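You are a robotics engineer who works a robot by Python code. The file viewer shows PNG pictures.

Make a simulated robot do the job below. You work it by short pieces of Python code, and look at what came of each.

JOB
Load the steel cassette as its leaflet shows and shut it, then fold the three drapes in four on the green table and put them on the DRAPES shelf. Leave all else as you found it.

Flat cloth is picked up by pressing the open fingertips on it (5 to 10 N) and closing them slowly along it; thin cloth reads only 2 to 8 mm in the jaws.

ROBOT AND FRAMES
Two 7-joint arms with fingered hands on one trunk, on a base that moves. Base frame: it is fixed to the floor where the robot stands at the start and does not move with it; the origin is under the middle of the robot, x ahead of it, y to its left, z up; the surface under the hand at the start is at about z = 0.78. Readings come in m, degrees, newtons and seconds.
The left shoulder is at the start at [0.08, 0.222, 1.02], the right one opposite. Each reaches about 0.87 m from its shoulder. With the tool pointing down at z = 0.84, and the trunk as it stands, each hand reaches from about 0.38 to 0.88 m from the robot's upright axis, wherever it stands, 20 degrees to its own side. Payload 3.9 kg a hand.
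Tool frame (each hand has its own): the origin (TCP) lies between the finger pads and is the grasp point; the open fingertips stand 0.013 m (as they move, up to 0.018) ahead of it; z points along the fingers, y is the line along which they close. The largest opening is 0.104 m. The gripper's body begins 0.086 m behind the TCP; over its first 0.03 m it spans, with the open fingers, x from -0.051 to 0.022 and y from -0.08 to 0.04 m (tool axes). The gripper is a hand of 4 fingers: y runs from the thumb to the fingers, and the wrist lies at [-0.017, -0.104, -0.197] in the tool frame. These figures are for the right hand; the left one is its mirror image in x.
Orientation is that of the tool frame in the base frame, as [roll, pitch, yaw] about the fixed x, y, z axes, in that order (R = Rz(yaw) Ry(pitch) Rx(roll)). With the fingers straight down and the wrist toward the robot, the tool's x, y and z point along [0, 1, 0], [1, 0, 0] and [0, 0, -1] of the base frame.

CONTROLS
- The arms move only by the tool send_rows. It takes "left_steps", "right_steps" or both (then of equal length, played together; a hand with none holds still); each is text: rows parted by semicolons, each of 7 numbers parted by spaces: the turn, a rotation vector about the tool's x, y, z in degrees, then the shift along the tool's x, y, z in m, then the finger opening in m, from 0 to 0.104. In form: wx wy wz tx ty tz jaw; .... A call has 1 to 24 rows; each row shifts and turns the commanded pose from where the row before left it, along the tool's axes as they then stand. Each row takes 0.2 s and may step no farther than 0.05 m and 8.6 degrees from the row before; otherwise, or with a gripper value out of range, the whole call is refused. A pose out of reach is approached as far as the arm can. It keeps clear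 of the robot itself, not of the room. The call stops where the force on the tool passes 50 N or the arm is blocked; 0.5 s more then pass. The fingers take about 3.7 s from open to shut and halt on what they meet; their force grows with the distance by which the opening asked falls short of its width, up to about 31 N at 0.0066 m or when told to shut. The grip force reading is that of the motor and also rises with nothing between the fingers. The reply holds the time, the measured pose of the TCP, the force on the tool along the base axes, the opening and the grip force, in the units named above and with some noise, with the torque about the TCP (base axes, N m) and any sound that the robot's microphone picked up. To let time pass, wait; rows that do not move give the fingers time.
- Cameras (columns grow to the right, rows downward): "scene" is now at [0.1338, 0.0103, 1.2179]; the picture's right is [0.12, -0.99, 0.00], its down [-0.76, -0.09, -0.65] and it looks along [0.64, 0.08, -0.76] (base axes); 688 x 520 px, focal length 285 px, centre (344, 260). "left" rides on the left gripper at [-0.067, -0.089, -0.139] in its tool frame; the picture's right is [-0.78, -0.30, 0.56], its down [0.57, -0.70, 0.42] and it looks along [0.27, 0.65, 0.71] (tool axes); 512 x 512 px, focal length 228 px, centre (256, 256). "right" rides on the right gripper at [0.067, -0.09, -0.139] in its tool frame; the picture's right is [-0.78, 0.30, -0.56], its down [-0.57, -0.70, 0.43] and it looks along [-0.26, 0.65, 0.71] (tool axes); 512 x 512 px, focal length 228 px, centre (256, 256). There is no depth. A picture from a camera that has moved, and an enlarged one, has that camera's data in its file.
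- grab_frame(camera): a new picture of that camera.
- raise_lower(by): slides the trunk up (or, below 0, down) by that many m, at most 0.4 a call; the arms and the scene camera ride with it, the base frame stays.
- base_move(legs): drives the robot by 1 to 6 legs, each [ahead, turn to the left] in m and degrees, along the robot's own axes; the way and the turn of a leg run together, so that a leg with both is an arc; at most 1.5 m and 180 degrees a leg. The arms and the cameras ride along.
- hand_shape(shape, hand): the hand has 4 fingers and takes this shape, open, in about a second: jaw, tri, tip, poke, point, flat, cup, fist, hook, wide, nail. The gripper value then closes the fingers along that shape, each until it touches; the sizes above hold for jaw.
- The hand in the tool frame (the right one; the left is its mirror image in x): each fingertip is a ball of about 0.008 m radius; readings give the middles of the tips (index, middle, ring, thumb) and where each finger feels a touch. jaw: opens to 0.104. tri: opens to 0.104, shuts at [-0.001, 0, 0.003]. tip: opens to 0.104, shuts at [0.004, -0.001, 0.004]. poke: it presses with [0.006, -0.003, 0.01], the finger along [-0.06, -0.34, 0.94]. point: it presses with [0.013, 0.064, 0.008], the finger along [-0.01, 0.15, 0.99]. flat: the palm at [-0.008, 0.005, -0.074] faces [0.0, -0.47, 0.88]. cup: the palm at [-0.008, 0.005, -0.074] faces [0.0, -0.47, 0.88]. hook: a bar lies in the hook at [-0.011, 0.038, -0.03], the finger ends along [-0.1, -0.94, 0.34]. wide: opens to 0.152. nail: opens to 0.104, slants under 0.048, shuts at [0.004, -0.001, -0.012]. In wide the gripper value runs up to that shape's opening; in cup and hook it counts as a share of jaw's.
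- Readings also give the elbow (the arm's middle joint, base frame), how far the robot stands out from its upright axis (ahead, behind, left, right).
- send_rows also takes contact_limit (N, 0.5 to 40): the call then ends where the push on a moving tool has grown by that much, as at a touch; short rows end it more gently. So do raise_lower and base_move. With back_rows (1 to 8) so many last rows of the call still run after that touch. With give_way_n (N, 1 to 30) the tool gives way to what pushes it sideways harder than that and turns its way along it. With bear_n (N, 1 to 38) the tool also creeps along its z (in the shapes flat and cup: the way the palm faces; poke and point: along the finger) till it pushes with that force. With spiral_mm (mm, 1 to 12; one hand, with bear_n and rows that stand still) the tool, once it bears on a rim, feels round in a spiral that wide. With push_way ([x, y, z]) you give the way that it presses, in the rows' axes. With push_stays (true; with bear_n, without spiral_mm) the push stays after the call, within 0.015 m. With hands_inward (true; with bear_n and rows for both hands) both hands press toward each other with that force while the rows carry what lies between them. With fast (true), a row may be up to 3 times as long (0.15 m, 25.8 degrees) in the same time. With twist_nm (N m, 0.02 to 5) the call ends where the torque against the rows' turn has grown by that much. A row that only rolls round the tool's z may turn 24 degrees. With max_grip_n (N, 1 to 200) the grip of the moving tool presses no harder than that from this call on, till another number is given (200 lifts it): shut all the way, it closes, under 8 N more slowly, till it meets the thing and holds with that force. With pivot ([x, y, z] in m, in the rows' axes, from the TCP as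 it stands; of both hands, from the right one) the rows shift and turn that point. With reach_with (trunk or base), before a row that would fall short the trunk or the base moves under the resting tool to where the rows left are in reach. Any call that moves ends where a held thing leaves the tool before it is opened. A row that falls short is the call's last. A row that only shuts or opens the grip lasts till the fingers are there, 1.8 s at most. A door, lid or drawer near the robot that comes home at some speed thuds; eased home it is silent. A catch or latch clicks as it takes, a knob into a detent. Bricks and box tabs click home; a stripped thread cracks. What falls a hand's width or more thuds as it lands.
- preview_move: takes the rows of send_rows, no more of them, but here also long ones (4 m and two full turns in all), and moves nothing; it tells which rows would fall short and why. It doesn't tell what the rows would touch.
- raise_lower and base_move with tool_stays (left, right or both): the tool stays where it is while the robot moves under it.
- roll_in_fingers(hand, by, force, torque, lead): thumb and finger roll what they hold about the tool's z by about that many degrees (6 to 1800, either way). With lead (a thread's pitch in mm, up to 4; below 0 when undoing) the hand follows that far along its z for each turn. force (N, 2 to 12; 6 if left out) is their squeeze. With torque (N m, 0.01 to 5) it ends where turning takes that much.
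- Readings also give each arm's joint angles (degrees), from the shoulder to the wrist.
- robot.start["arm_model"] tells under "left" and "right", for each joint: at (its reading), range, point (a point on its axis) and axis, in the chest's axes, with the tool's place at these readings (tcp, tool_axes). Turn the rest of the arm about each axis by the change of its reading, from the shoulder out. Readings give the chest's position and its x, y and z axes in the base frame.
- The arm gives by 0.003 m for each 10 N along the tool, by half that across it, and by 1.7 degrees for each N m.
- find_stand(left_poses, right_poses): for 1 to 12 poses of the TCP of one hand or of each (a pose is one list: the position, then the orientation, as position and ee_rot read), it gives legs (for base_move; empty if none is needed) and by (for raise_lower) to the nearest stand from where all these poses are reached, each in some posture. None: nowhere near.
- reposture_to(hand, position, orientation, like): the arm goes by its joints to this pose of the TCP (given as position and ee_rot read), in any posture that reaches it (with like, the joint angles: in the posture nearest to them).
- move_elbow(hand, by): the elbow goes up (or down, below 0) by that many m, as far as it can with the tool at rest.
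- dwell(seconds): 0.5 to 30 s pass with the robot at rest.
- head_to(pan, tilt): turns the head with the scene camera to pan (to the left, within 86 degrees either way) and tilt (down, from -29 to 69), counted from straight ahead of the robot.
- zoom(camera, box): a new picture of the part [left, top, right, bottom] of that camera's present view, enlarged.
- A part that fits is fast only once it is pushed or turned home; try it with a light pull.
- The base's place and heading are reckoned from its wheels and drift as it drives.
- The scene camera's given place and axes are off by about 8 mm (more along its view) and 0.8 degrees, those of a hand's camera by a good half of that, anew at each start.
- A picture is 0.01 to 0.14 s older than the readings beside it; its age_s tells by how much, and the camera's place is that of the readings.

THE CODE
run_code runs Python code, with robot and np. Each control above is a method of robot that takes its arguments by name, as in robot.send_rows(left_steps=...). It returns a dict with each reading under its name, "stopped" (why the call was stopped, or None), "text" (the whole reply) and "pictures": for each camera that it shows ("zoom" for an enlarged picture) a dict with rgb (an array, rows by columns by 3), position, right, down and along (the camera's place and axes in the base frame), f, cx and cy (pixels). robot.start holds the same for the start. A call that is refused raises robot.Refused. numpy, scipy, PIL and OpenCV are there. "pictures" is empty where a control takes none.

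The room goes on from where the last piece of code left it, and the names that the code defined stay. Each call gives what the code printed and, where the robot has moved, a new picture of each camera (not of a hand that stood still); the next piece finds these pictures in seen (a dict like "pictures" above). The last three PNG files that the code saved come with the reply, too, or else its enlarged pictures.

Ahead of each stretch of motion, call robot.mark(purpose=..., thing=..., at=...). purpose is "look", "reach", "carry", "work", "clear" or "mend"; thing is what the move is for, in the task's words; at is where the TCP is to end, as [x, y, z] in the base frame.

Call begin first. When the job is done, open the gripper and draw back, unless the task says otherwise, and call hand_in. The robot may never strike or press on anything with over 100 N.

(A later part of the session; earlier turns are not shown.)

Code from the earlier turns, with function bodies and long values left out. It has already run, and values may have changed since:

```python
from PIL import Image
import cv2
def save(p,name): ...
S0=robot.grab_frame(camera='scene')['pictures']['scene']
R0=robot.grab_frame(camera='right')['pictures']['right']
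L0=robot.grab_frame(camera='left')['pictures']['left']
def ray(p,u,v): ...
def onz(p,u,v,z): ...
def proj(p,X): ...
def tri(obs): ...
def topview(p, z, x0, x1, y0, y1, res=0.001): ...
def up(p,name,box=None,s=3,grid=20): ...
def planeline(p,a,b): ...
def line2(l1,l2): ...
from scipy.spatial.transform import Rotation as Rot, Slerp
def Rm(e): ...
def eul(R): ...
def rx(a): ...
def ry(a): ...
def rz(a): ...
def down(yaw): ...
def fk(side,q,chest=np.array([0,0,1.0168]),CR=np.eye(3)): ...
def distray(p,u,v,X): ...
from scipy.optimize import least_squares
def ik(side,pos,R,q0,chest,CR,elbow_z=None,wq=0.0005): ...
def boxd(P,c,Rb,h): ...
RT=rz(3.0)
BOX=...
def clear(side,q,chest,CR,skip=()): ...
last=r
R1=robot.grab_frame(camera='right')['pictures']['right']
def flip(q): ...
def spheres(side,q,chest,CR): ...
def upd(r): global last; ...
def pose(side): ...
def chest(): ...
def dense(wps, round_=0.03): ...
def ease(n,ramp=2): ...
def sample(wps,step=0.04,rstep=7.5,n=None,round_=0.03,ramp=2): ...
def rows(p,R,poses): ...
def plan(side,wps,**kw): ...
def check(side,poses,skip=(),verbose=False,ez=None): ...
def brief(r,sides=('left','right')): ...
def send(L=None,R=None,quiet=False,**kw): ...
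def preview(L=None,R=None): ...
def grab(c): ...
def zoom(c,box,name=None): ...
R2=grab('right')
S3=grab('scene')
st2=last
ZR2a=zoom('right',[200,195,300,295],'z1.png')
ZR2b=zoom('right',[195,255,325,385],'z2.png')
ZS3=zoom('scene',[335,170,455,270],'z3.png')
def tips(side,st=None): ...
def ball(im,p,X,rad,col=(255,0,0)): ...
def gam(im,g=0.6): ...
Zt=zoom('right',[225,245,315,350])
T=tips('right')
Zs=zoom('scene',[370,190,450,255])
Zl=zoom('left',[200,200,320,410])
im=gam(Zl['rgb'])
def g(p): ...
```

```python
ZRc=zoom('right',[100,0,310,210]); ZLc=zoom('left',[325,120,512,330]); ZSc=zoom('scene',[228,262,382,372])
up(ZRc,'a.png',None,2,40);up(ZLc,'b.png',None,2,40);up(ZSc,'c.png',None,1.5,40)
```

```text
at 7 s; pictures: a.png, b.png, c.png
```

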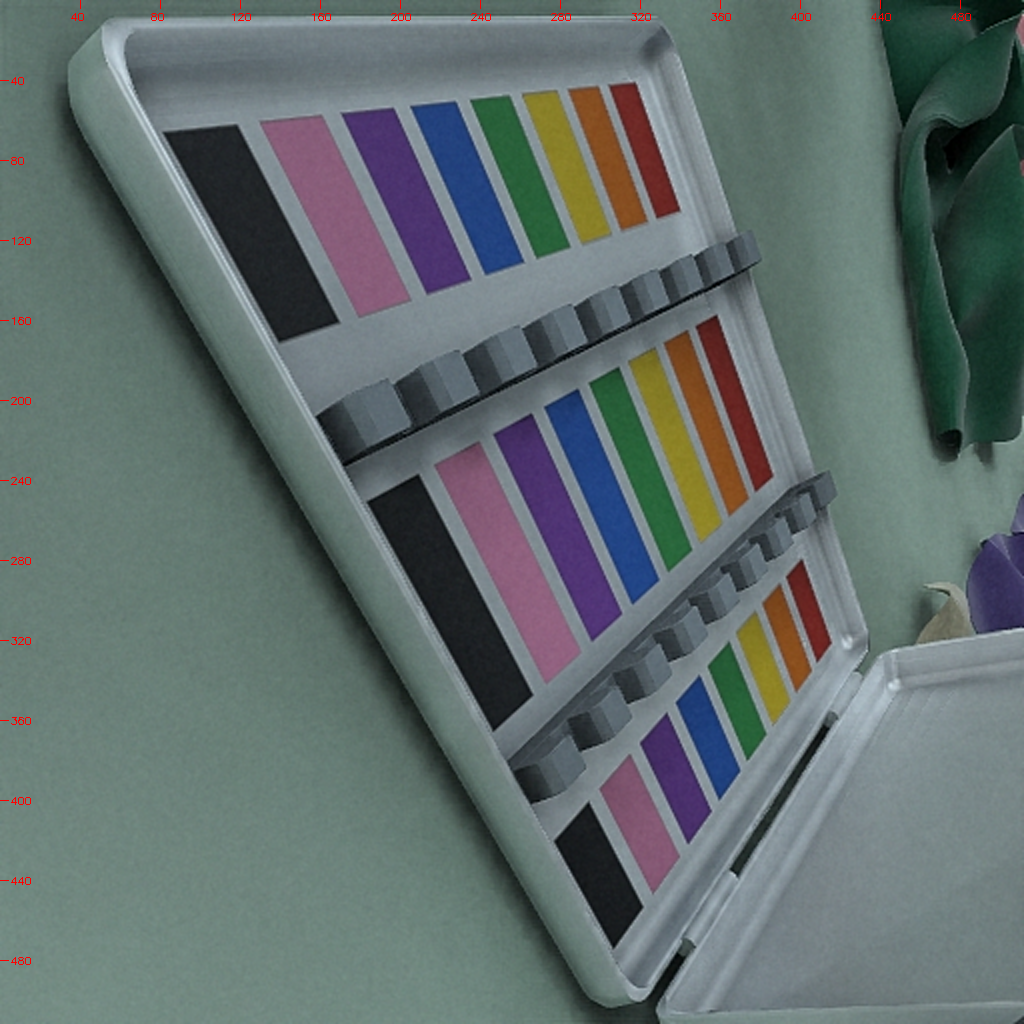

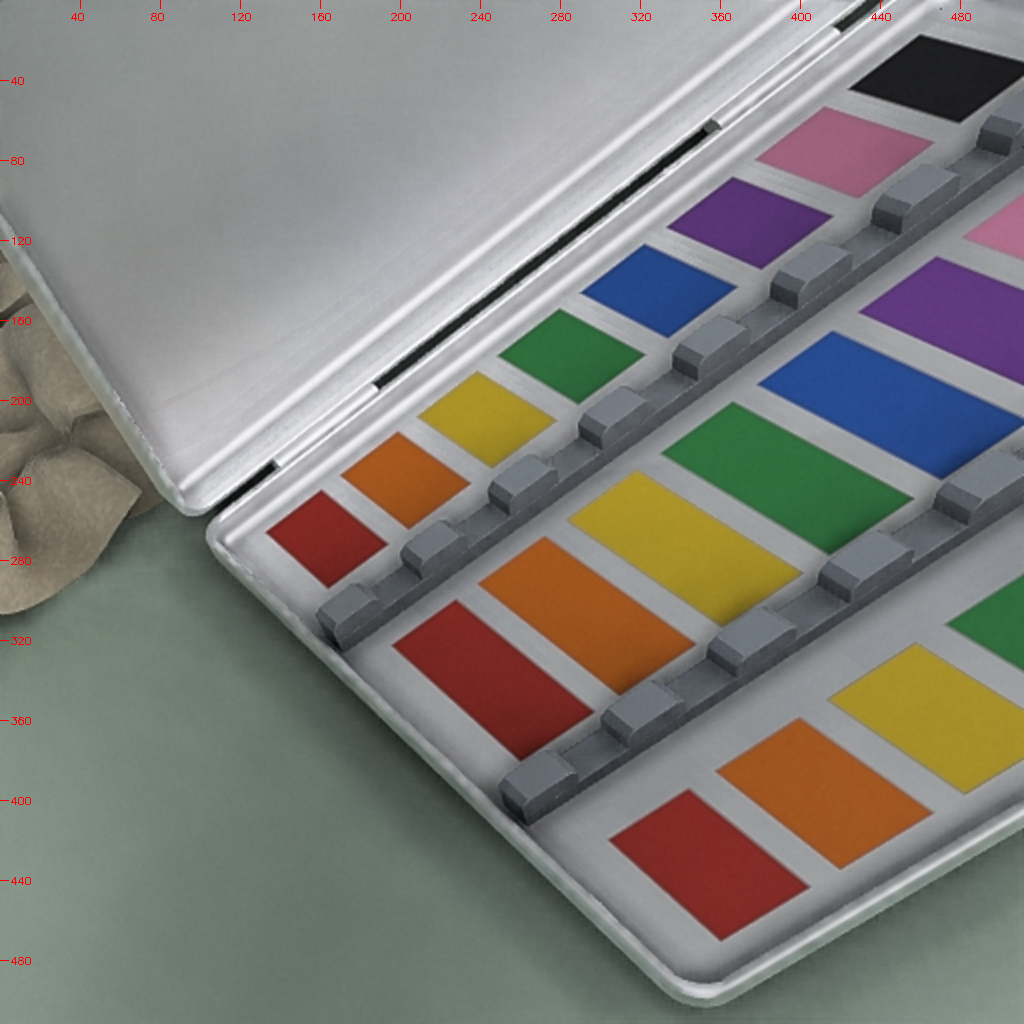

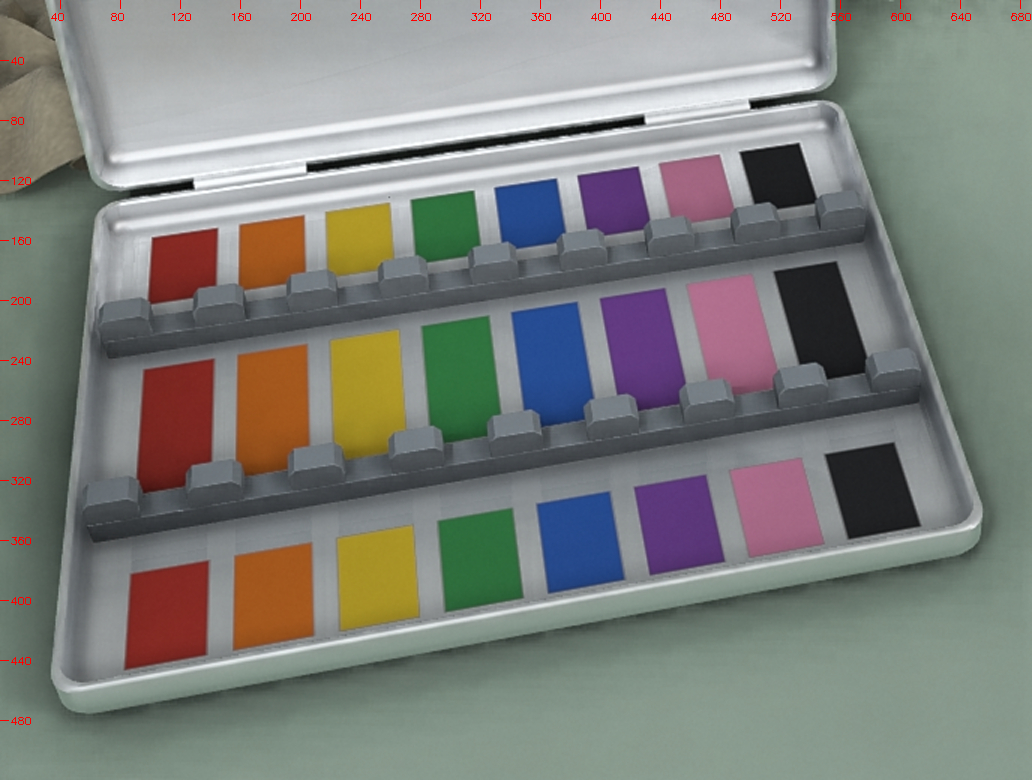

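```python
CAL={'scene':np.zeros(6),'right':np.zeros(6),'left':np.zeros(6)}
def corr(p,c,dp=None):
    if isinstance(c,str): c=CAL[c]
    A=np.array([p['right'],p['down'],p['along']],float).T
    U,_,Vt=np.linalg.svd(A);A=U@Vt
    pos=np.array(p['position'])+A@c[:3]; B=A@Rot.from_rotvec(c[3:6]).as_matrix()
    if dp is not None:
        pos=pos+dp[:3]; B=Rot.from_rotvec(dp[3:6]).as_matrix()@B
    q=dict(p); q.update(position=pos,right=B[:,0],down=B[:,1],along=B[:,2]); return q
def casspt(cp,G,ui,k,sgn):
    v=(3.5-k)*G[0]+sgn*G[1]; u=G[2+ui]
    return np.array(cp[:3])+rz(cp[3])@np.array([u,v,0])
OBS=[] # (cam,posekey,pic,ui,k,sgn,u,v,sigma,casskey)
def add(cam,key,pic,s,l,ck='c0'):
    for ui,k,sg,u,v in l: OBS.append((cam,key,pic,ui,k,sg,u/s,v/s,1.0,ck))
add('right','r2',ZRc,2,[(0,7,-1,163,132),(0,7,1,238,125),(1,7,-1,280,342),(1,7,1,340,322),(0,0,1,636,83),(1,0,1,680,211),(2,7,-1,368,502),(3,7,-1,493,730),(2,0,1,717,315),(3,0,1,773,476),(4,7,-1,555,840),(5,7,-1,613,947),(4,0,1,803,560),(5,0,1,832,644)])
add('left','l0',ZLc,2,[(5,0,1,266,533),(5,0,-1,322,490),(4,0,1,329,587),(4,0,-1,388,544),(5,7,1,848,89),(5,7,-1,921,35),(4,7,1,958,122),(3,0,1,392,645),(3,0,-1,456,600),(1,0,1,608,840),(1,0,-1,689,789),(0,0,1,721,940),(0,0,-1,810,887),(1,2,1,828,699),(1,2,-1,916,643),(0,2,1,965,793),(3,5,1,860,312),(3,5,-1,936,257)])
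add('scene','s3',ZSc,1.5,[(5,0,1,152,238),(5,7,-1,799,143),(3,0,1,143,370),(3,7,-1,836,262),(1,0,1,131,574),(0,0,1,125,669),(1,7,-1,893,443),(0,7,-1,920,526)])
add('right','r0',R1,2,[(5,7,-1,324,519),(4,7,-1,304,555),(3,7,-1,280,590),(2,7,-1,236,657),(1,7,-1,204,706),(0,7,-1,166,765),(0,7,1,122,751),(1,7,1,164,691),(3,4,1,104,504),(1,5,1,45,644),(5,2,1,79,386)])
add('scene','s0',S0,1,[(5,0,1,317.3,218.3),(5,7,-1,414.2,221.2),(1,0,1,309.2,263.2),(0,7,-1,423,280)])
st0=robot.start
TIPO=[] # cam,pic(told),X(told),pts
def tipobs(cam,pic,X,pts,s=1,key=None): TIPO.append((cam,pic,X,np.array(pts,float)/s,key))
T0=tips('right',st0)
tipobs('right',R0,T0[0],[(261,238),(262,242),(264.5,244.8),(268,246),(271.5,245.4),(261.7,235)])
tipobs('right',R0,T0[1],[(278.3,252),(279.2,256),(281.7,258.8),(285.3,260),(288.5,259.2),(279.3,248.3)])
T1=tips('right',dict(st0,right_fingertips=[[0.012,0.0568,0.0031],[0,0,0],[0,0,0],[0.0,-0.06,0.0017]]))
tipobs('right',R1,T1[0],[(260.3,239.3),(261.3,243),(264,245.8),(267.7,246.9),(271,246.3),(261.3,235.6)])
tipobs('right',R1,T1[3],[(218.8,377),(219.5,381.5),(221,385),(219.7,371.5),(222,366.7),(225.5,362.8)])
T2=tips('right',st2)
tipobs('right',Zt,T2[0],[(300,305),(308,345),(335,378),(365,392),(395,395),(425,388),(450,372)],2)
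tipobs('right',Zt,T2[3],[(232,690),(238,655),(262,620),(295,592),(330,578)],2)
TL=tips('left',st0)
tipobs('left',Zl,TL[0],[(494,205),(489,222),(474,235),(455,239),(490,188)],2)
tipobs('left',Zl,TL[1],[(406,270),(400,292),(385,304),(365,307),(345,302),(400,250)],2)
tipobs('left',Zl,TL[3],[(692,885),(690,905),(686,850),(672,820)],2)
tipobs('scene',Zs,T2[3],[(442,568),(450,592),(468,606),(490,609),(446,547),(460,530)],1.5,'r2')
PTS=[] # free points: list of obs (cam,key,pic,u,v)
def BA(verbose=True):
    keys=sorted({o[1] for o in OBS}|{o[1] for l in PTS for o in l}); cks=sorted({o[9] for o in OBS})
    def unpack(x):
        C={n:x[6*i:6*i+6] for i,n in enumerate(['scene','right','left'])}; i=18
        D={k:x[i+6*j:i+6*j+6] for j,k in enumerate(keys)}; i+=6*len(keys)
        G=x[i:i+8]; i+=8; rad=x[i:i+2]; i+=2; zc=x[i]; i+=1
        CP={k:np.r_[x[i+3*j:i+3*j+2],zc,x[i+3*j+2]] for j,k in enumerate(cks)}
        return C,D,G,rad,CP
    x0=np.r_[np.zeros(18+6*len(keys)),[0.028,0.01,-0.08,-0.048,-0.025,0.025,0.048,0.08],[0.008,0.008],0.787,np.concatenate([CP0.get(k,[0.54,0.02,4.0]) for k in cks])]
    groups={}
    for o in OBS: groups.setdefault((o[0],o[1],id(o[2]),o[9]),[]).append(o)
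    def f(x,info=False):
        C,D,G,rad,CP=unpack(x); e=[];inf=[]
        for (cam,key,_,ck),l in groups.items():
            q=corr(l[0][2],C[cam],D[key]); a=np.array([o[3:9] for o in l],float)
            loc=np.stack([G[2+a[:,0].astype(int)],(3.5-a[:,1])*G[0]+a[:,2]*G[1],0*a[:,0]],1)
            X=CP[ck][:3]+loc@rz(CP[ck][3]).T
            d=(proj(q,X)-a[:,3:5])/a[:,5:6]; e.append(d.ravel()); inf.append((cam,key,len(l),round(float(np.sqrt((d**2).mean())),2)))
        for cam,pic,X,pts,key in TIPO:
            q=corr(pic,C[cam]); Xx=X if key is None else X+D[key][:3]
            d=np.array([distray(q,u,v,Xx) for u,v in pts])-rad[0]; e.append(d/0.0003); inf.append((cam,'tip',(d*1000).round(1)))
        for l in PTS:
            qs=[(corr(o[2],C[o[0]],D[o[1]]),o[3],o[4]) for o in l]; X,_=tri(qs)
            d=np.concatenate([proj(q,X)-[u,v] for q,u,v in qs]); e.append(d); inf.append(('pt',X,d.round(1)))
        e+=[C['scene'][:3]/[0.008,0.008,0.012],C['scene'][3:]/0.014]
        for n in ['right','left']: e+=[C[n][:3]/[0.0045,0.0045,0.006],C[n][3:]/0.008]
        for k in keys:
            e+=[D[k][:3]/(0.002 if k[0]!='s' else 0.0007),D[k][3:]/(0.004 if k[0]!='s' else 0.002)]
        e+=[[(G[2]+G[7])/0.0001],(rad-0.008)/0.0003]
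        if info: return inf
        return np.concatenate(e)
    s=least_squares(f,x0,x_scale=np.where(np.abs(x0)>1,1,0.005),loss='soft_l1',f_scale=2)
    C,D,G,rad,CP=unpack(s.x)
    if verbose:
        for i in f(s.x,True): print(i)
        print(C,'\n',D,'\nG',G,'rad',rad,CP)
    return C,D,G,CP
CP0={}
C,D,G,CP=BA()
```

```text
('right', 'r2', 14, 0.39)
('left', 'l0', 18, 0.34)
('scene', 's3', 8, 0.28)
('right', 'r0', 11, 0.54)
('scene', 's0', 4, 0.21)
('right', 'tip', array([-0.6, -0.1,  0.3,  0.5,  0.4, -1. ]))
('right', 'tip', array([ 0.3,  0.7,  0.8,  0.7,  0. , -0.1]))
('right', 'tip', array([-0.3, -0.2, -0.2, -0.2, -0.4, -0.6]))
('right', 'tip', array([-0. ,  0.3,  0.7, -0.5, -0.7, -0.7]))
('right', 'tip', array([-0. , -0.1, -0.3, -0.6, -0.7, -0.7, -0.7]))
('right', 'tip', array([0.9, 0.8, 0.4, 0.3, 0.3]))
('left', 'tip', array([ 0.3,  0.4,  0.1, -0.3, -0.2]))
('left', 'tip', array([-0.2,  0. , -0.1, -0.2,  0.3, -0.3]))
('left', 'tip', array([-0.1,  0.2, -0.2,  0.5]))
('scene', 'tip', array([-0.2, -0.1,  0.1,  0.4,  0.1,  0.5]))
{'scene': array([ 0.0079, -0.0019, -0.0056, -0.0193, -0.0132, -0.0095]), 'right': array([-0.0029,  0.0069, -0.0012,  0.0095, -0.0053, -0.0154]), 'left': array([-0.0015,  0.001 , -0.0045, -0.0015,  0.0083, -0.0083])} 
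 {'l0': array([-0.0006, -0.0026, -0.    , -0.0028, -0.0006,  0.0056]), 'r0': array([ 0.0004,  0.0014,  0.0003,  0.0017,  0.    , -0.005 ]), 'r2': array([ 0.0006,  0.0015, -0.0005,  0.0015,  0.0047, -0.0072]), 's0': array([-0.0001,  0.0001, -0.    ,  0.0005,  0.0003,  0.0004]), 's3': array([ 0.0001,  0.0002,  0.0001,  0.0006, -0.0003,  0.0015])} 
G [ 0.028   0.0104 -0.0801 -0.0502 -0.0232  0.0234  0.0506  0.0801] rad [0.0078 0.008 ] {'c0': array([0.5275, 0.0157, 0.788 , 4.8854])}
at 7 s; pictures: none, as the robot has not moved
```

```python
PTS[:]=[[('right','r2',ZR2b,124,136),('scene','s3',ZS3,275,437)],[('right','r2',ZR2b,325,374),('scene','s3',ZS3,177,269)],[('right','r2',ZR2b,150,46),('scene','s3',ZS3,224,453)],[('right','r2',ZR2a,213,287),('scene','s3',ZS3,167,458)],[('right','r2',ZR2b,42,343),('scene','s3',ZS3,356,419)]]
C,D,G,CP=BA(); CAL.update(C)
def cc(p,cam,key=None): return corr(p,CAL[cam],None if key is None else D[key]-0)
a,b,s_=cc(ZR2a,'right','r2'),cc(ZR2b,'right','r2'),cc(ZS3,'scene','s3')
print('green near base',tri([(b,133,271),(s_,311,398)]))
print('pink near base',tri([(b,174,189),(s_,252,402)]))
print('orange near base',tri([(a,230,443),(s_,201,415)]))
print('purple near base',tri([(a,266,365),(s_,147,420)]))
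print('green tips',tri([(b,73,218),(s_,337,434)]),tri([(b,303,449),(s_,228,265)]))
rc,lc,sc=cc(ZRc,'right','r2'),cc(ZLc,'left','l0'),cc(ZSc,'scene','s3')
def cl(X,cp=None):
    cp=CP['c0'] if cp is None else cp
    return rz(cp[3]).T@(X-cp[:3])
for nm,o in dict(postNL=[(lc,541/2,772/2),(sc,112/1.5,485/1.5),(rc,748/2,243/2)],postFL=[(lc,349/2,601/2),(sc,126/1.5,304/1.5),(rc,824/2,485/2)],rimFL=[(lc,704/2,988/2),(sc,62/1.5,678/1.5),(rc,668/2,25/2)]).items():
    X,e=tri(o);print(nm,X,cl(X),e)
print('lid TL',tri([(cc(S0,'scene'),304,124),(cc(L0,'left','l0'),280,130),(cc(R2,'right','r2'),389,117.5)]))
print('lid TR',tri([(cc(S0,'scene'),438,127),(cc(R0,'right','r0'),248,156),(cc(R2,'right','r2'),408,200)]))
print('shelf FR bottom',tri([(cc(S3,'scene'),438.5,131.5),(cc(R0,'right','r0'),475.5,187)]))
print('table FR top',onz(cc(S3,'scene'),499.5,415.5,0.786),' BR',onz(cc(R2,'right','r2'),261,422,0.786))
```

```text
('right', 'r2', 14, 0.45)
('left', 'l0', 18, 0.33)
('scene', 's3', 8, 0.33)
('right', 'r0', 11, 0.54)
('scene', 's0', 4, 0.23)
('right', 'tip', array([-0.6, -0.1,  0.3,  0.5,  0.4, -1. ]))
('right', 'tip', array([ 0.3,  0.7,  0.9,  0.7,  0. , -0.1]))
('right', 'tip', array([-0.3, -0.2, -0.2, -0.2, -0.4, -0.6]))
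('right', 'tip', array([-0.1,  0.3,  0.7, -0.5, -0.8, -0.7]))
('right', 'tip', array([-0. , -0.1, -0.4, -0.6, -0.7, -0.7, -0.7]))
('right', 'tip', array([0.9, 0.8, 0.4, 0.3, 0.4]))
('left', 'tip', array([ 0.3,  0.4,  0.1, -0.3, -0.2]))
('left', 'tip', array([-0.2,  0. , -0.1, -0.2,  0.3, -0.3]))
('left', 'tip', array([-0.1,  0.2, -0.2,  0.5]))
('scene', 'tip', array([-0.2, -0.1,  0.1,  0.4,  0.1,  0.5]))
('pt', array([ 0.6848, -0.1816,  0.8023]), array([-0.3, -0.1, -0. , -0.2]))
('pt', array([ 0.8409, -0.1614,  0.8026]), array([-0.4, -0.2,  0. , -0.3]))
('pt', array([ 0.6757, -0.1549,  0.8025]), array([-0.7, -0.3, -0.1, -0.5]))
('pt', array([ 0.6751, -0.1274,  0.8024]), array([0.1, 0. , 0. , 0. ]))
('pt', array([ 0.7106, -0.2305,  0.788 ]), array([2.2, 0.7, 0.3, 1.2]))
{'scene': array([ 0.008 , -0.0024, -0.0055, -0.0197, -0.0133, -0.0085]), 'right': array([-0.0028,  0.0068, -0.0013,  0.0091, -0.0059, -0.0153]), 'left': array([-0.0014,  0.0011, -0.0045, -0.0013,  0.0081, -0.0081])} 
 {'l0': array([-0.0006, -0.0025, -0.0001, -0.0027, -0.0006,  0.0053]), 'r0': array([ 0.0005,  0.0014,  0.0002,  0.0016,  0.    , -0.0054]), 'r2': array([ 0.0006,  0.0015, -0.0004,  0.0013,  0.0039, -0.0069]), 's0': array([-0.0001,  0.0001, -0.0001,  0.0005,  0.0005,  0.0004]), 's3': array([0.    , 0.0001, 0.    , 0.0007, 0.0003, 0.0012])} 
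G [ 0.028   0.0104 -0.0801 -0.0502 -0.0232  0.0234  0.0507  0.0801] rad [0.0078 0.008 ] {'c0': array([0.5274, 0.0158, 0.7879, 4.8552])}
green near base (array([ 0.7119, -0.206 ,  0.8033]), [0.0001, 0.0001])
pink near base (array([ 0.7134, -0.1765,  0.8025]), [0.0001, 0.0001])
orange near base (array([ 0.7057, -0.1495,  0.8026]), [0.0001, 0.0001])
purple near base (array([ 0.705 , -0.1227,  0.8024]), [0.0003, 0.0003])
green tips (array([ 0.6822, -0.2113,  0.8033]), [0.0002, 0.0002]) (array([ 0.8413, -0.1905,  0.8025]), [0.0, 0.0])
postNL [0.4842 0.1232 0.8049] [-0.034   0.1107  0.0171] [0.0005, 0.0012, 0.0016]
postFL [0.5518 0.1288 0.8045] [0.0338 0.1105 0.0166] [0.0004, 0.0016, 0.0018]
rimFL [0.4299 0.1288 0.7986] [-0.0876  0.1209  0.0108] [0.0002, 0.001, 0.001]
lid TL (array([0.6426, 0.1487, 0.9765]), [0.0012, 0.0015, 0.0004])
lid TR (array([ 0.6609, -0.0952,  0.9767]), [0.0012, 0.0009, 0.0006])
shelf FR bottom (array([ 0.6802, -0.2669,  1.0891]), [0.0006, 0.0006])
table FR top [ 0.2944 -0.2762  0.786 ]  BR [ 0.887  -0.2455  0.786 ]
at 7 s; pictures: none, as the robot has not moved
```

```python
def setlid(cp):
    R=rz(cp[3]); c=np.array(cp[:3])
    BOX['lid']=(c+R@np.array([0.117,0,0.102]),R@ry(8),np.array([0.011,0.127,0.093]))
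    BOX['tab']=(c+R@np.array([0.125,0,0.2]),R,np.array([0.012,0.028,0.013]))
setlid(CP['c0']); BOX['shelf']=(np.array([0.68,-0.267,1.101])+RT@np.array([0.12,0.45,0]),RT,np.array([0.12,0.45,0.013]))
BOX['table']=(np.array([0.2944,-0.2762,0.766])+RT@np.array([0.3,0.45,0]),RT,np.array([0.3,0.45,0.02]))
BOX['wall']=(np.array([0.9,-0.245,1.0])+RT@np.array([0.1,0,0]),RT,np.array([0.1,2,1]))
c0=CP['c0'].copy(); print(cl(np.array([0.6426,0.1487,0.9765])),cl(np.array([0.6609,-0.0952,0.9767])))
c1=c0+np.array([-0.035,0.145,0,0]); setlid(c1)
RG=rz(7.4)@ry(-30)@down(180); RP=rz(4.9)@ry(-30)@down(180)
ch,CR=chest(); q=np.array(last['right_joint angles'])
for nm,p,R in [('yellow',[0.74,-0.006,0.808],RG),('yellow up',[0.74,-0.006,0.835],RG),('green up',[0.762,-0.2,0.835],RG),('pass',[0.66,-0.04,0.84],RG),('red slot',[0.484,0.259,0.808],RP),('black slot',[0.50,0.063,0.808],RP)]:
    qq,e,a=ik('right',np.array(p),R,q,ch,CR,elbow_z=0.95); print(nm,qq.round(0),round(e,3),fk('right',qq,ch,CR)[2][3].round(2),clear('right',qq,ch,CR))
setlid(c0)
RL=down(94.9); gp=c0[:3]+rz(4.9)@np.array([0,0.055,0])
pl=plan('left',[([gp[0]-0.005,gp[1]+0.02,0.87],RL,0.096),([gp[0],gp[1],0.815],RL,0.094)])
print(gp,len(pl));check('left',pl);preview(L=pl)
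```

```text
[0.126  0.1227 0.1886] [ 0.1236 -0.1219  0.1888]
yellow [ 67.  29. -46.  68.  83. -59. -69.] 0.0 [ 0.36 -0.29  0.95] {'shelf': (0.051, 'fore'), 'lid': (0.053, 'hand'), 'tab': (0.149, 'hand'), 'wall': (0.127, 'hand'), 'chair': (0.205, 'wrist'), 'table': (0.036, 'hand')}
yellow up [ 67.  28. -41.  68.  80. -63. -68.] 0.0 [ 0.36 -0.28  0.95] {'shelf': (0.024, 'wrist'), 'lid': (0.05, 'hand'), 'tab': (0.138, 'hand'), 'wall': (0.127, 'hand'), 'chair': (0.22, 'wrist'), 'table': (0.063, 'hand')}
green up [ 62.  36. -23.  57.  84. -78. -90.] 0.0 [ 0.35 -0.33  0.95] {'shelf': (0.007, 'cap'), 'lid': (0.218, 'hand'), 'tab': (0.321, 'hand'), 'wall': (0.115, 'hand'), 'chair': (0.07, 'cam'), 'table': (0.063, 'hand')}
pass [ 59.  47. -46.  97.  83. -59. -55.] 0.0 [ 0.32 -0.37  0.95] {'shelf': (0.059, 'wrist'), 'lid': (0.032, 'hand'), 'tab': (0.15, 'hand'), 'wall': (0.208, 'hand'), 'chair': (0.218, 'wrist'), 'table': (0.068, 'hand')}
red slot [ 74.  14. -73.  99.  44. -56.   1.] 0.0 [ 0.37 -0.2   0.95] {'shelf': (0.218, 'wrist'), 'lid': (0.078, 'hand'), 'tab': (0.131, 'neck'), 'wall': (0.367, 'hand'), 'chair': (0.306, 'elbow'), 'table': (0.036, 'hand')}
black slot [ 59.  49. -65. 127.  52. -52. -12.] 0.0 [ 0.32 -0.38  0.95] {'shelf': (0.213, 'wrist'), 'lid': (0.079, 'hand'), 'tab': (0.143, 'hand'), 'wall': (0.362, 'hand'), 'chair': (0.318, 'fore'), 'table': (0.036, 'hand')}
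[0.5227 0.0706 0.7879] 9
end q [  45.   45.  -50.  128.   30. -100.   76.] {'shelf': (0.133, 'hand', 0), 'lid': (0.046, 'hand', 8), 'tab': (0.089, 'hand', 6), 'wall': (0.305, 'hand', 7), 'chair': (0.416, 'cam', 8), 'table': (0.039, 'elbow', 8)}
every row is in reach
left fingertips at the last pose, as now bent (base frame): [[0.582, 0.064, 0.812], [0.581, 0.087, 0.811], [0.579, 0.111, 0.815], [0.463, 0.066, 0.814]]
at 7 s; pictures: scene
```

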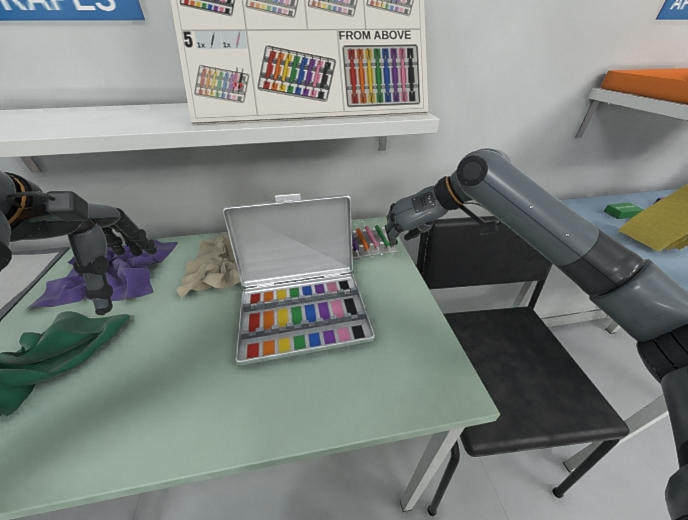

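```python
gp=c0[:3]+rz(4.9)@np.array([0,0.043,0])
robot.mark(purpose='reach',thing='steel cassette',at=[gp[0],gp[1],0.802])
pl=plan('left',[([gp[0]-0.005,gp[1]+0.02,0.87],RL,0.096),([gp[0],gp[1],0.818],RL,0.094)],step=0.035)
r=send(L=pl); print(r['left_fingertips'])
L1=grab('left'); stL1=last
ZL1=zoom('left',[190,190,430,430])
q=cc(ZL1,'left'); im=gam(ZL1['rgb'])
for X in tips('left'): ball(im,q,X,0.008)
for ui in range(6):
  for k in range(8):
    for sg in (-1,1):
        u=proj(q,casspt(c0,G,ui,k,sg)); cv2.circle(im,(int(u[0]),int(u[1])),1,(0,255,255),-1)
Image.fromarray(cv2.resize(im,None,fx=2,fy=2,interpolation=cv2.INTER_CUBIC)).save('a.png')
```

```text
t=9.9 stop=None
 left p=[0.5228, 0.0582, 0.8168] rot=[-179.8, -0.3, 94.7] F=[0.1, 0.0, 0.1] M=[0.01, 0.02, -0.01] open=0.0898 grip=0.1 q=[50.2, 45.8, -54.1, 127.6, 33.2, -99.2, 79.9] elbow=[0.301, 0.3791, 0.9101]
  | left joints allow a turn about the tool's z of: [250.0, -80.0]
[[-0.012, 0.0538, 0.0035], [0.0117, 0.0543, 0.0041], [0.034, 0.0553, 0.0006], [-0.001, -0.056, 0.0017]]
at 10 s; pictures: scene, right, left, a.png
```

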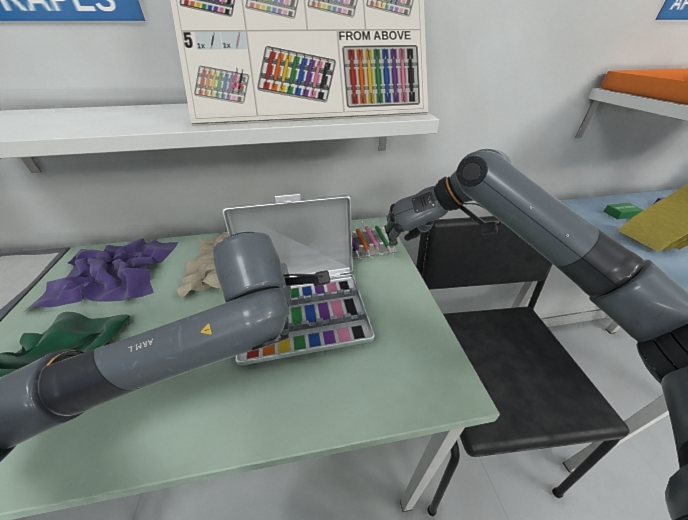

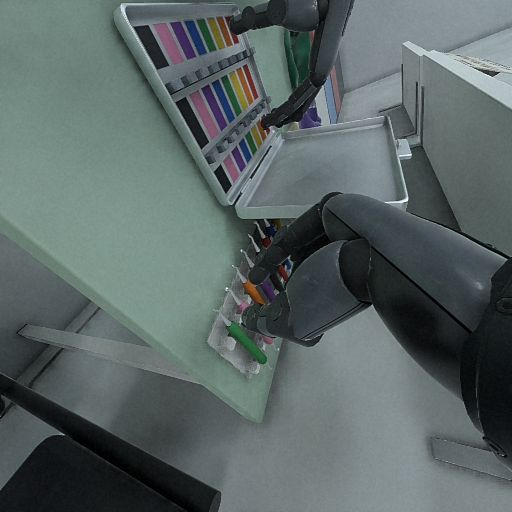

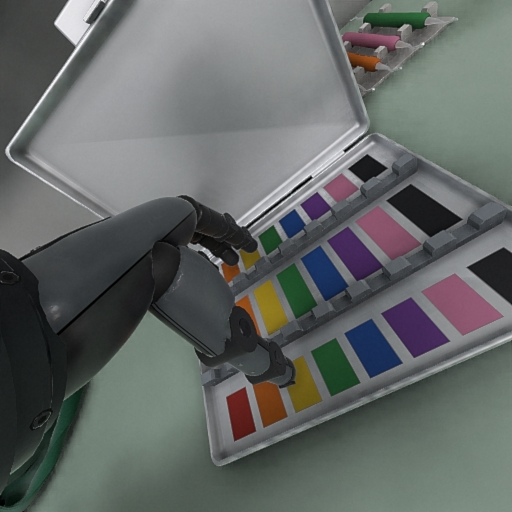

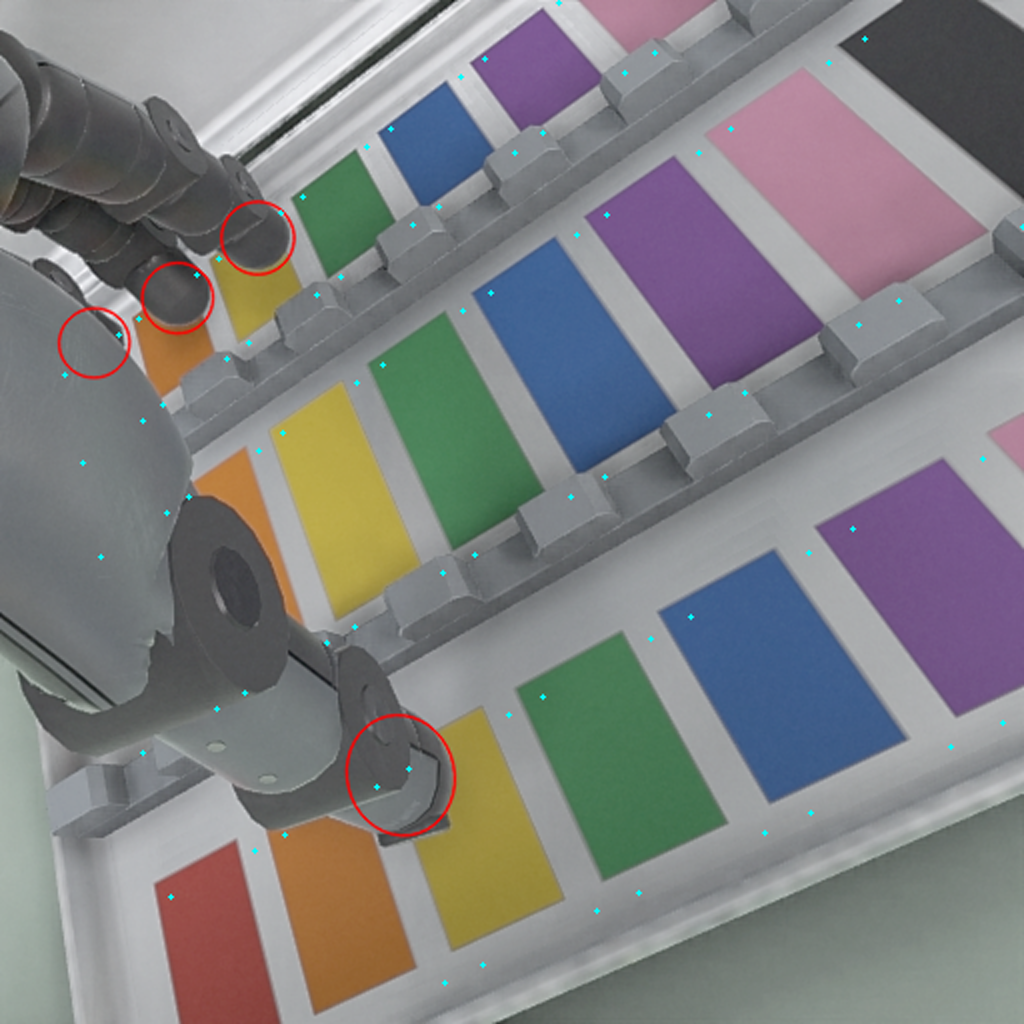

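```python
add('left','l1',ZL1,2,[(3,6,1,705,134),(3,5,1,585,217),(3,3,1,368,363),(1,5,1,815,527),(0,4,-1,907,739),(0,1,1,313,1013),(1,0,1,154,884),(5,5,1,472,63),(5,3,-1,357,150),(3,7,1,838,45),(0,5,1,957,716),(0,3,1,603,879)])
ZRl=zoom('right',[215,0,335,140],'a.png')
C,D,G,CP=BA(); CAL.update(C)
```

```text
('right', 'r2', 14, 0.43)
('left', 'l0', 18, 0.29)
('scene', 's3', 8, 0.32)
('right', 'r0', 11, 0.58)
('scene', 's0', 4, 0.22)
('left', 'l1', 12, 0.4)
('right', 'tip', array([-0.6, -0.1,  0.4,  0.5,  0.4, -1. ]))
('right', 'tip', array([ 0.3,  0.7,  0.9,  0.7,  0.1, -0.1]))
('right', 'tip', array([-0.3, -0.2, -0.1, -0.2, -0.4, -0.6]))
('right', 'tip', array([-0. ,  0.3,  0.6, -0.5, -0.7, -0.7]))
('right', 'tip', array([-0. , -0.1, -0.4, -0.6, -0.7, -0.8, -0.8]))
('right', 'tip', array([0.9, 0.8, 0.4, 0.3, 0.4]))
('left', 'tip', array([ 0.2,  0.4,  0.1, -0.3, -0.2]))
('left', 'tip', array([-0.3, -0. , -0.1, -0.2,  0.2, -0.4]))
('left', 'tip', array([ 0. ,  0.3, -0.1,  0.5]))
('scene', 'tip', array([-0.2, -0.1,  0.1,  0.4,  0.1,  0.5]))
('pt', array([ 0.6858, -0.181 ,  0.8016]), array([-0.4, -0.1, -0.1, -0.2]))
('pt', array([ 0.8424, -0.1613,  0.8019]), array([-0.4, -0.2,  0. , -0.3]))
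('pt', array([ 0.6769, -0.1542,  0.8017]), array([-0.8, -0.3, -0.1, -0.5]))
('pt', array([ 0.6763, -0.1267,  0.8016]), array([0.1, 0. , 0. , 0. ]))
('pt', array([ 0.7117, -0.23  ,  0.7872]), array([2.2, 0.7, 0.3, 1.2]))
{'scene': array([ 0.0055, -0.002 , -0.0051, -0.0187, -0.0109, -0.0062]), 'right': array([-0.0027,  0.0065, -0.0012,  0.0077, -0.0062, -0.0146]), 'left': array([-0.0008,  0.0018, -0.0043,  0.0019,  0.0053, -0.0078])} 
 {'l0': array([ 0.0002, -0.0013, -0.    , -0.0018, -0.0008,  0.0036]), 'l1': array([-0.0021, -0.0029,  0.0005, -0.0008, -0.0021,  0.0034]), 'r0': array([ 0.0011,  0.0024,  0.    ,  0.0024, -0.0006, -0.0071]), 'r2': array([ 0.001 ,  0.0021, -0.0007,  0.0011,  0.0039, -0.0087]), 's0': array([-0.    ,  0.0002, -0.    ,  0.0007,  0.0001,  0.0006]), 's3': array([ 0.    ,  0.0002, -0.    ,  0.0008,  0.0004,  0.0013])} 
G [ 0.028   0.0104 -0.0802 -0.0503 -0.0232  0.0235  0.0508  0.0802] rad [0.0078 0.008 ] {'c0': array([0.5288, 0.0172, 0.7872, 4.6599])}
at 10 s; pictures: a.png
```

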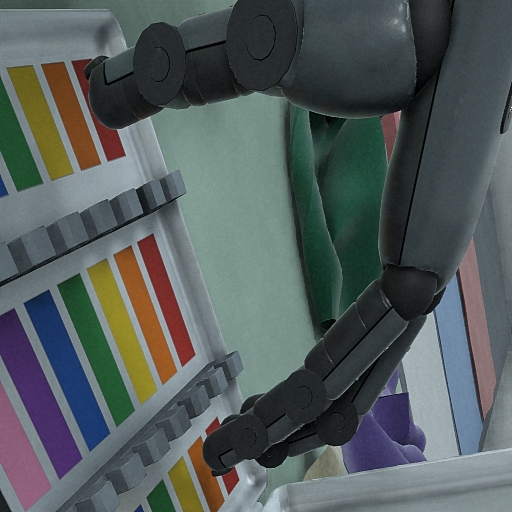

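```python
p,R=pose('left')
tgt=np.array([0.5265,0.061,0.794])
r=send(L=plan('left',[(tgt,RL,0.09)],n=5,ramp=0),contact_limit=2.5)
print(tips('left'))
p,R=pose('left')
robot.mark(purpose='work',thing='steel cassette',at=[p[0]-0.035,p[1]+0.145,p[2]+0.001])
r=send(L=[(p+[0,0,0.001],R,0.08),(p+[0,0,0.0012],R,0.06)],max_grip_n=14)
print(r['left_fingertips'])
```

```text
t=11.7 stop=stopped in row 5 (left hand): the force on the tool changed by as much as was asked; the commanded pose now lies on the row's line, as far along as the tool got
 left p=[0.5265, 0.0606, 0.7982] rot=[179.7, 0.4, 95.1] F=[-0.1, -0.2, 0.9] M=[0.03, -0.04, 0.0] open=0.0882 grip=0.0 q=[48.0, 46.1, -55.7, 126.7, 30.1, -96.3, 80.4] elbow=[0.294, 0.3829, 0.902]
  | left_touch: [-, [0.0155, 0.0548, 0.0135], -, -]
  | left joints allow a turn about the tool's z of: [250.0, -80.0]
  | stopped in row 5 (left hand): the force on the tool changed by as much as was asked; the commanded pose now lies on the row's line, as far along as the tool got
[[0.5792 0.054  0.7944]
 [0.5787 0.0762 0.7941]
 [0.5758 0.0995 0.7983]
 [0.4735 0.0563 0.7946]]
t=13.4 stop=None
 left p=[0.5269, 0.0616, 0.7986] rot=[179.8, 0.4, 95.1] F=[0.7, -0.1, 0.1] M=[0.0, 0.04, -0.04] open=0.0799 grip=14.2 q=[48.0, 46.3, -55.4, 126.8, 30.4, -96.3, 80.3] elbow=[0.2931, 0.3829, 0.9019]
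  | left_touch: [[-0.0106, 0.0383, 0.0042], [0.0118, 0.0386, 0.0052], [0.0358, 0.0393, -0.0002], [-0.0002, -0.0368, 0.005]]
  | left joints allow a turn about the tool's z of: [250.0, -80.0]
[[-0.0113, 0.0445, 0.0047], [0.0106, 0.0444, 0.0037], [0.0332, 0.0451, 0.0003], [0.0005, -0.0426, 0.0043]]
at 13 s; pictures: scene, left
```

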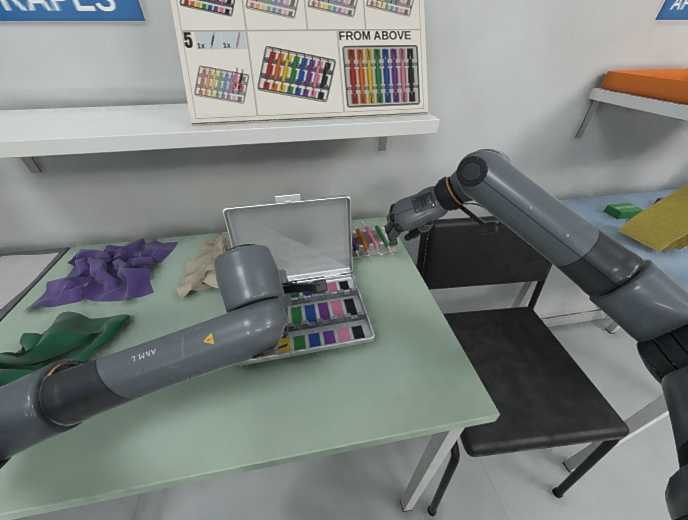

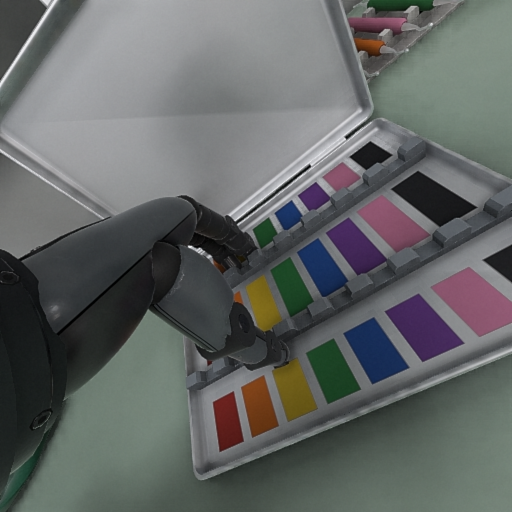

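```python
p,R=pose('left'); pA=p.copy()
r=send(L=plan('left',[(p+[-0.009,0.009,0],R,0.06)],n=2,ramp=0),contact_limit=10)
if not r['stopped'] and abs(r['left_force'][1])<8:
    r=send(L=plan('left',[(p+[-0.03,0.04,0],R,0.06),(p+[-0.037,0.147,0],R,0.06)],step=0.018))
```

```text
t=14.3 stop=None
 left p=[0.5177, 0.0694, 0.7985] rot=[179.8, 0.4, 95.0] F=[2.1, -2.3, 0.0] M=[0.01, 0.02, -0.03] open=0.0788 grip=14.1 q=[46.4, 48.0, -54.7, 129.3, 30.3, -96.6, 80.4] elbow=[0.286, 0.3922, 0.902]
  | left_touch: [[-0.0109, 0.0396, 0.0049], [0.0119, 0.0398, 0.005], [0.0345, 0.0389, -0.0001], [-0.0006, -0.0376, 0.0059]]
  | left joints allow a turn about the tool's z of: [250.0, -80.0]
t=16.9 stop=None
 left p=[0.4893, 0.2072, 0.7993] rot=[-180.0, 0.3, 94.9] F=[-0.1, -4.5, 0.1] M=[0.02, 0.11, -0.08] open=0.0722 grip=13.8 q=[24.1, 75.6, -34.7, 141.6, 38.9, -79.8, 72.5] elbow=[0.169, 0.4909, 0.9538]
  | left_touch: [[-0.0109, 0.0385, 0.0052], [0.0119, 0.0385, 0.0053], [0.0338, 0.0375, -0.0001], [0.0004, -0.0377, 0.0065]]
  | left joints allow a turn about the tool's z of: [240.0, -90.0]
at 17 s; pictures: scene, left
```

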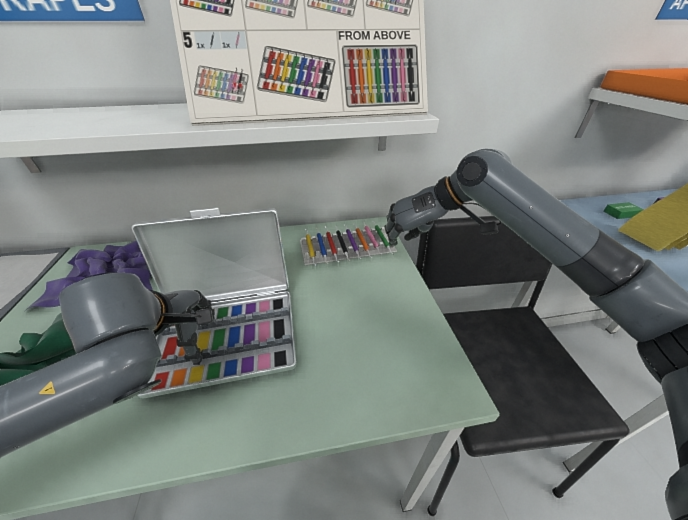

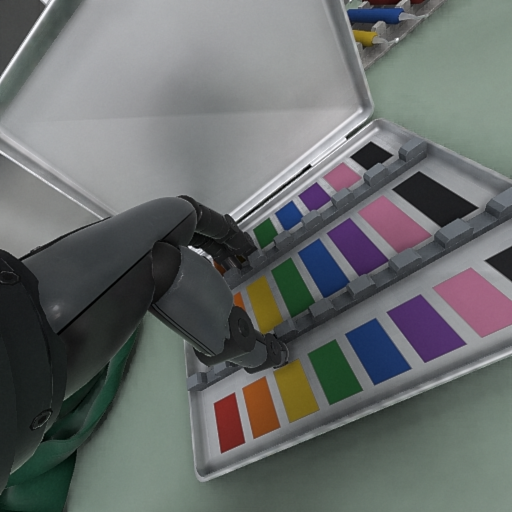

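```python
p,R=pose('left')
robot.mark(purpose='clear',thing='steel cassette',at=[0.48,0.43,0.91])
pl=[(p,R,0.094)]+sample([(p,R,0.094),(p+[0,0.005,0.06],R,0.094),(np.array([0.48,0.43,0.91]),down(35),0.094)],step=0.04)
setlid(c1);check('left',pl)
r=send(L=pl)
ZS4=zoom('scene',[293,205,408,290],'a.png'); ZR4=zoom('right',[215,195,315,295],'b.png')
ZS4c=zoom('scene',[130,280,310,410],'c.png')
```

```text
end q [  7.  74.  23. 105. 104. -93. -36.] {'shelf': (0.138, 'hand', 12), 'lid': (0.043, 'hand', 0), 'tab': (0.081, 'hand', 3), 'wall': (0.325, 'hand', 7), 'chair': (0.543, 'cam', 0), 'table': (0.027, 'hand', 0)}
t=21.1 stop=None
 left p=[0.4786, 0.4318, 0.9102] rot=[179.8, 0.0, 35.4] F=[-0.1, 0.0, 0.2] M=[0.02, -0.02, 0.01] open=0.0931 grip=0.0 q=[2.3, 79.5, 22.9, 104.4, 109.5, -87.7, -37.2] elbow=[0.103, 0.5089, 0.9778]
  | left joints allow a turn about the tool's z of: [70.0, -210.0]
at 21 s; pictures: scene, left, a.png, b.png, c.png
```

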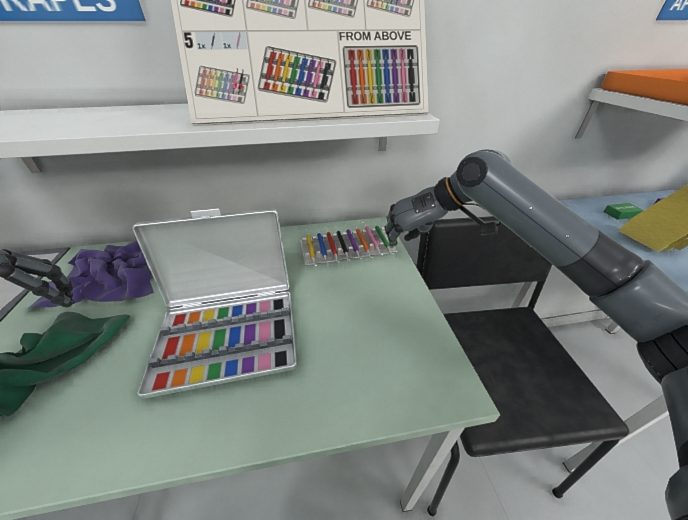

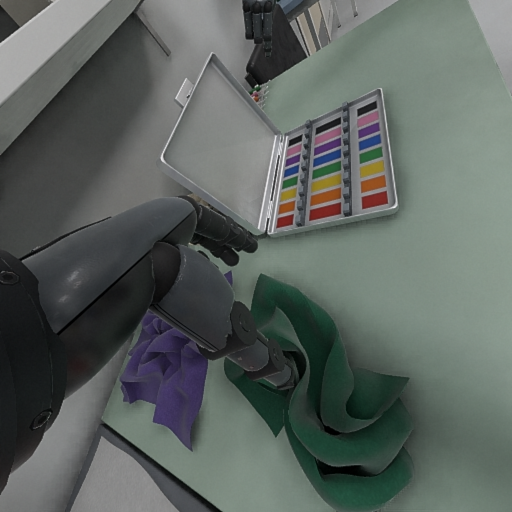

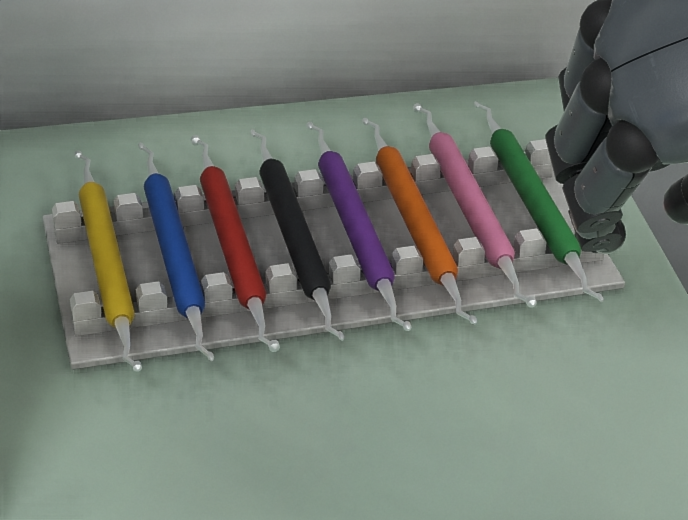

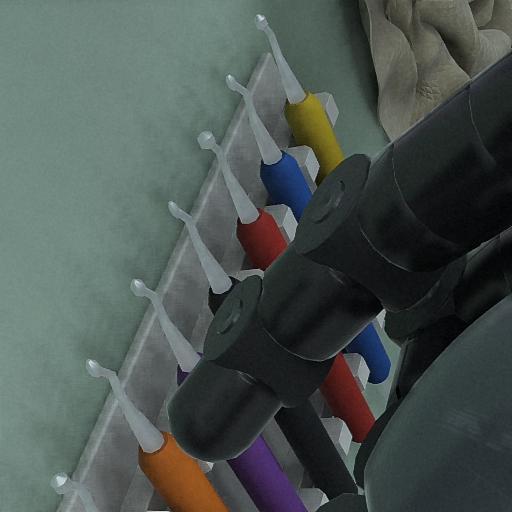

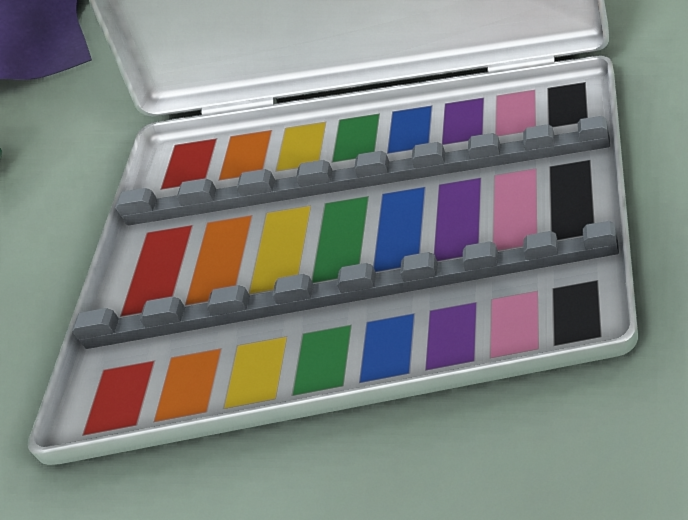

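```python
names=['yellow','blue','red','black','purple','orange','pink','green']
nearS=[(137,367),(211,357),(275,346),(341,336),(407,327),(473,320),(532,303),(600,298)]
farS=[(79,155),(142,147),(196,141),(254,132),(311,126),(366,121),(418,107),(477,104)]
baseS=[(121,322),(193,312),(255,303),(320,294),(384,285),(448,278),(505,262),(572,258)]
nearR=[(261,20),(231,80),(207,139),(173,207),(139,286),(94,367),(61,483)]
for i in [0,2,3]: PTS.append([('right','r2',ZR4,*nearR[i]),('scene','s3',ZS4,*nearS[i])])
add('scene','s3',ZS4c,1,[(5,0,1,176.5,144.5),(5,7,-1,585,83),(3,0,1,146,232),(3,7,-1,590.5,161),(1,0,1,103,370),(0,0,1,83,435),(1,7,-1,597.5,281),(0,7,-1,601,337.5)],'c1')
CP0['c1']=[0.49,0.16,4.7]
C,D,G,CP=BA(False); CAL.update(C); print(CP,D)
s_=cc(ZS4,'scene','s3'); r_=cc(ZR4,'right','r2')
INS={}
zs=[tri([(s_,*nearS[i]),(r_,*nearR[i])])[0][2] for i in range(7)]; print(np.round(zs,4)); zI=np.mean(zs)
for i,n in enumerate(names):
    a=onz(s_,*nearS[i],zI);b=onz(s_,*farS[i],zI);c=(a+b)/2;nb=onz(s_,*baseS[i],zI)
    INS[n]=c; print(n,c,'len',round(np.linalg.norm(a-b),4),'yaw',round(np.degrees(np.arctan2(*(c-nb)[[1,0]])),1),'half',round(np.linalg.norm(c-nb),4))
tv=topview(s_,zI,0.66,0.86,-0.25,0.04,0.00025); Image.fromarray(tv).save('a.png')
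```

```text
{'c0': array([0.5289, 0.0172, 0.7871, 4.6385]), 'c1': array([0.4903, 0.1624, 0.7871, 4.5828])} {'l0': array([ 0.0001, -0.0014,  0.    , -0.0016, -0.0009,  0.0038]), 'l1': array([-0.0021, -0.0029,  0.0005, -0.0009, -0.0023,  0.0033]), 'r0': array([ 0.0012,  0.0024,  0.    ,  0.0024, -0.0007, -0.0074]), 'r2': array([ 0.0011,  0.0021, -0.0007,  0.0008,  0.004 , -0.0086]), 's0': array([-0.    ,  0.0002, -0.    ,  0.0007,  0.0001,  0.0006]), 's3': array([ 0.    ,  0.0002, -0.    ,  0.0008,  0.0004,  0.0013])}
[0.8016 0.801  0.8019 0.8016 0.8017 0.8018 0.8017]
yellow [ 0.7435 -0.0057  0.8016] len 0.1592 yaw 5.3 half 0.0496
blue [ 0.7462 -0.0355  0.8016] len 0.1599 yaw 5.5 half 0.0495
red [ 0.749  -0.0615  0.8016] len 0.1583 yaw 5.7 half 0.0496
black [ 0.7526 -0.0893  0.8016] len 0.1596 yaw 5.5 half 0.0506
purple [ 0.7546 -0.117   0.8016] len 0.1591 yaw 5.6 half 0.05
orange [ 0.7556 -0.1444  0.8016] len 0.1592 yaw 6.1 half 0.0497
pink [ 0.7643 -0.1713  0.8016] len 0.1605 yaw 5.6 half 0.0503
green [ 0.7636 -0.2004  0.8016] len 0.1598 yaw 5.8 half 0.0506
at 21 s; pictures: a.png
```

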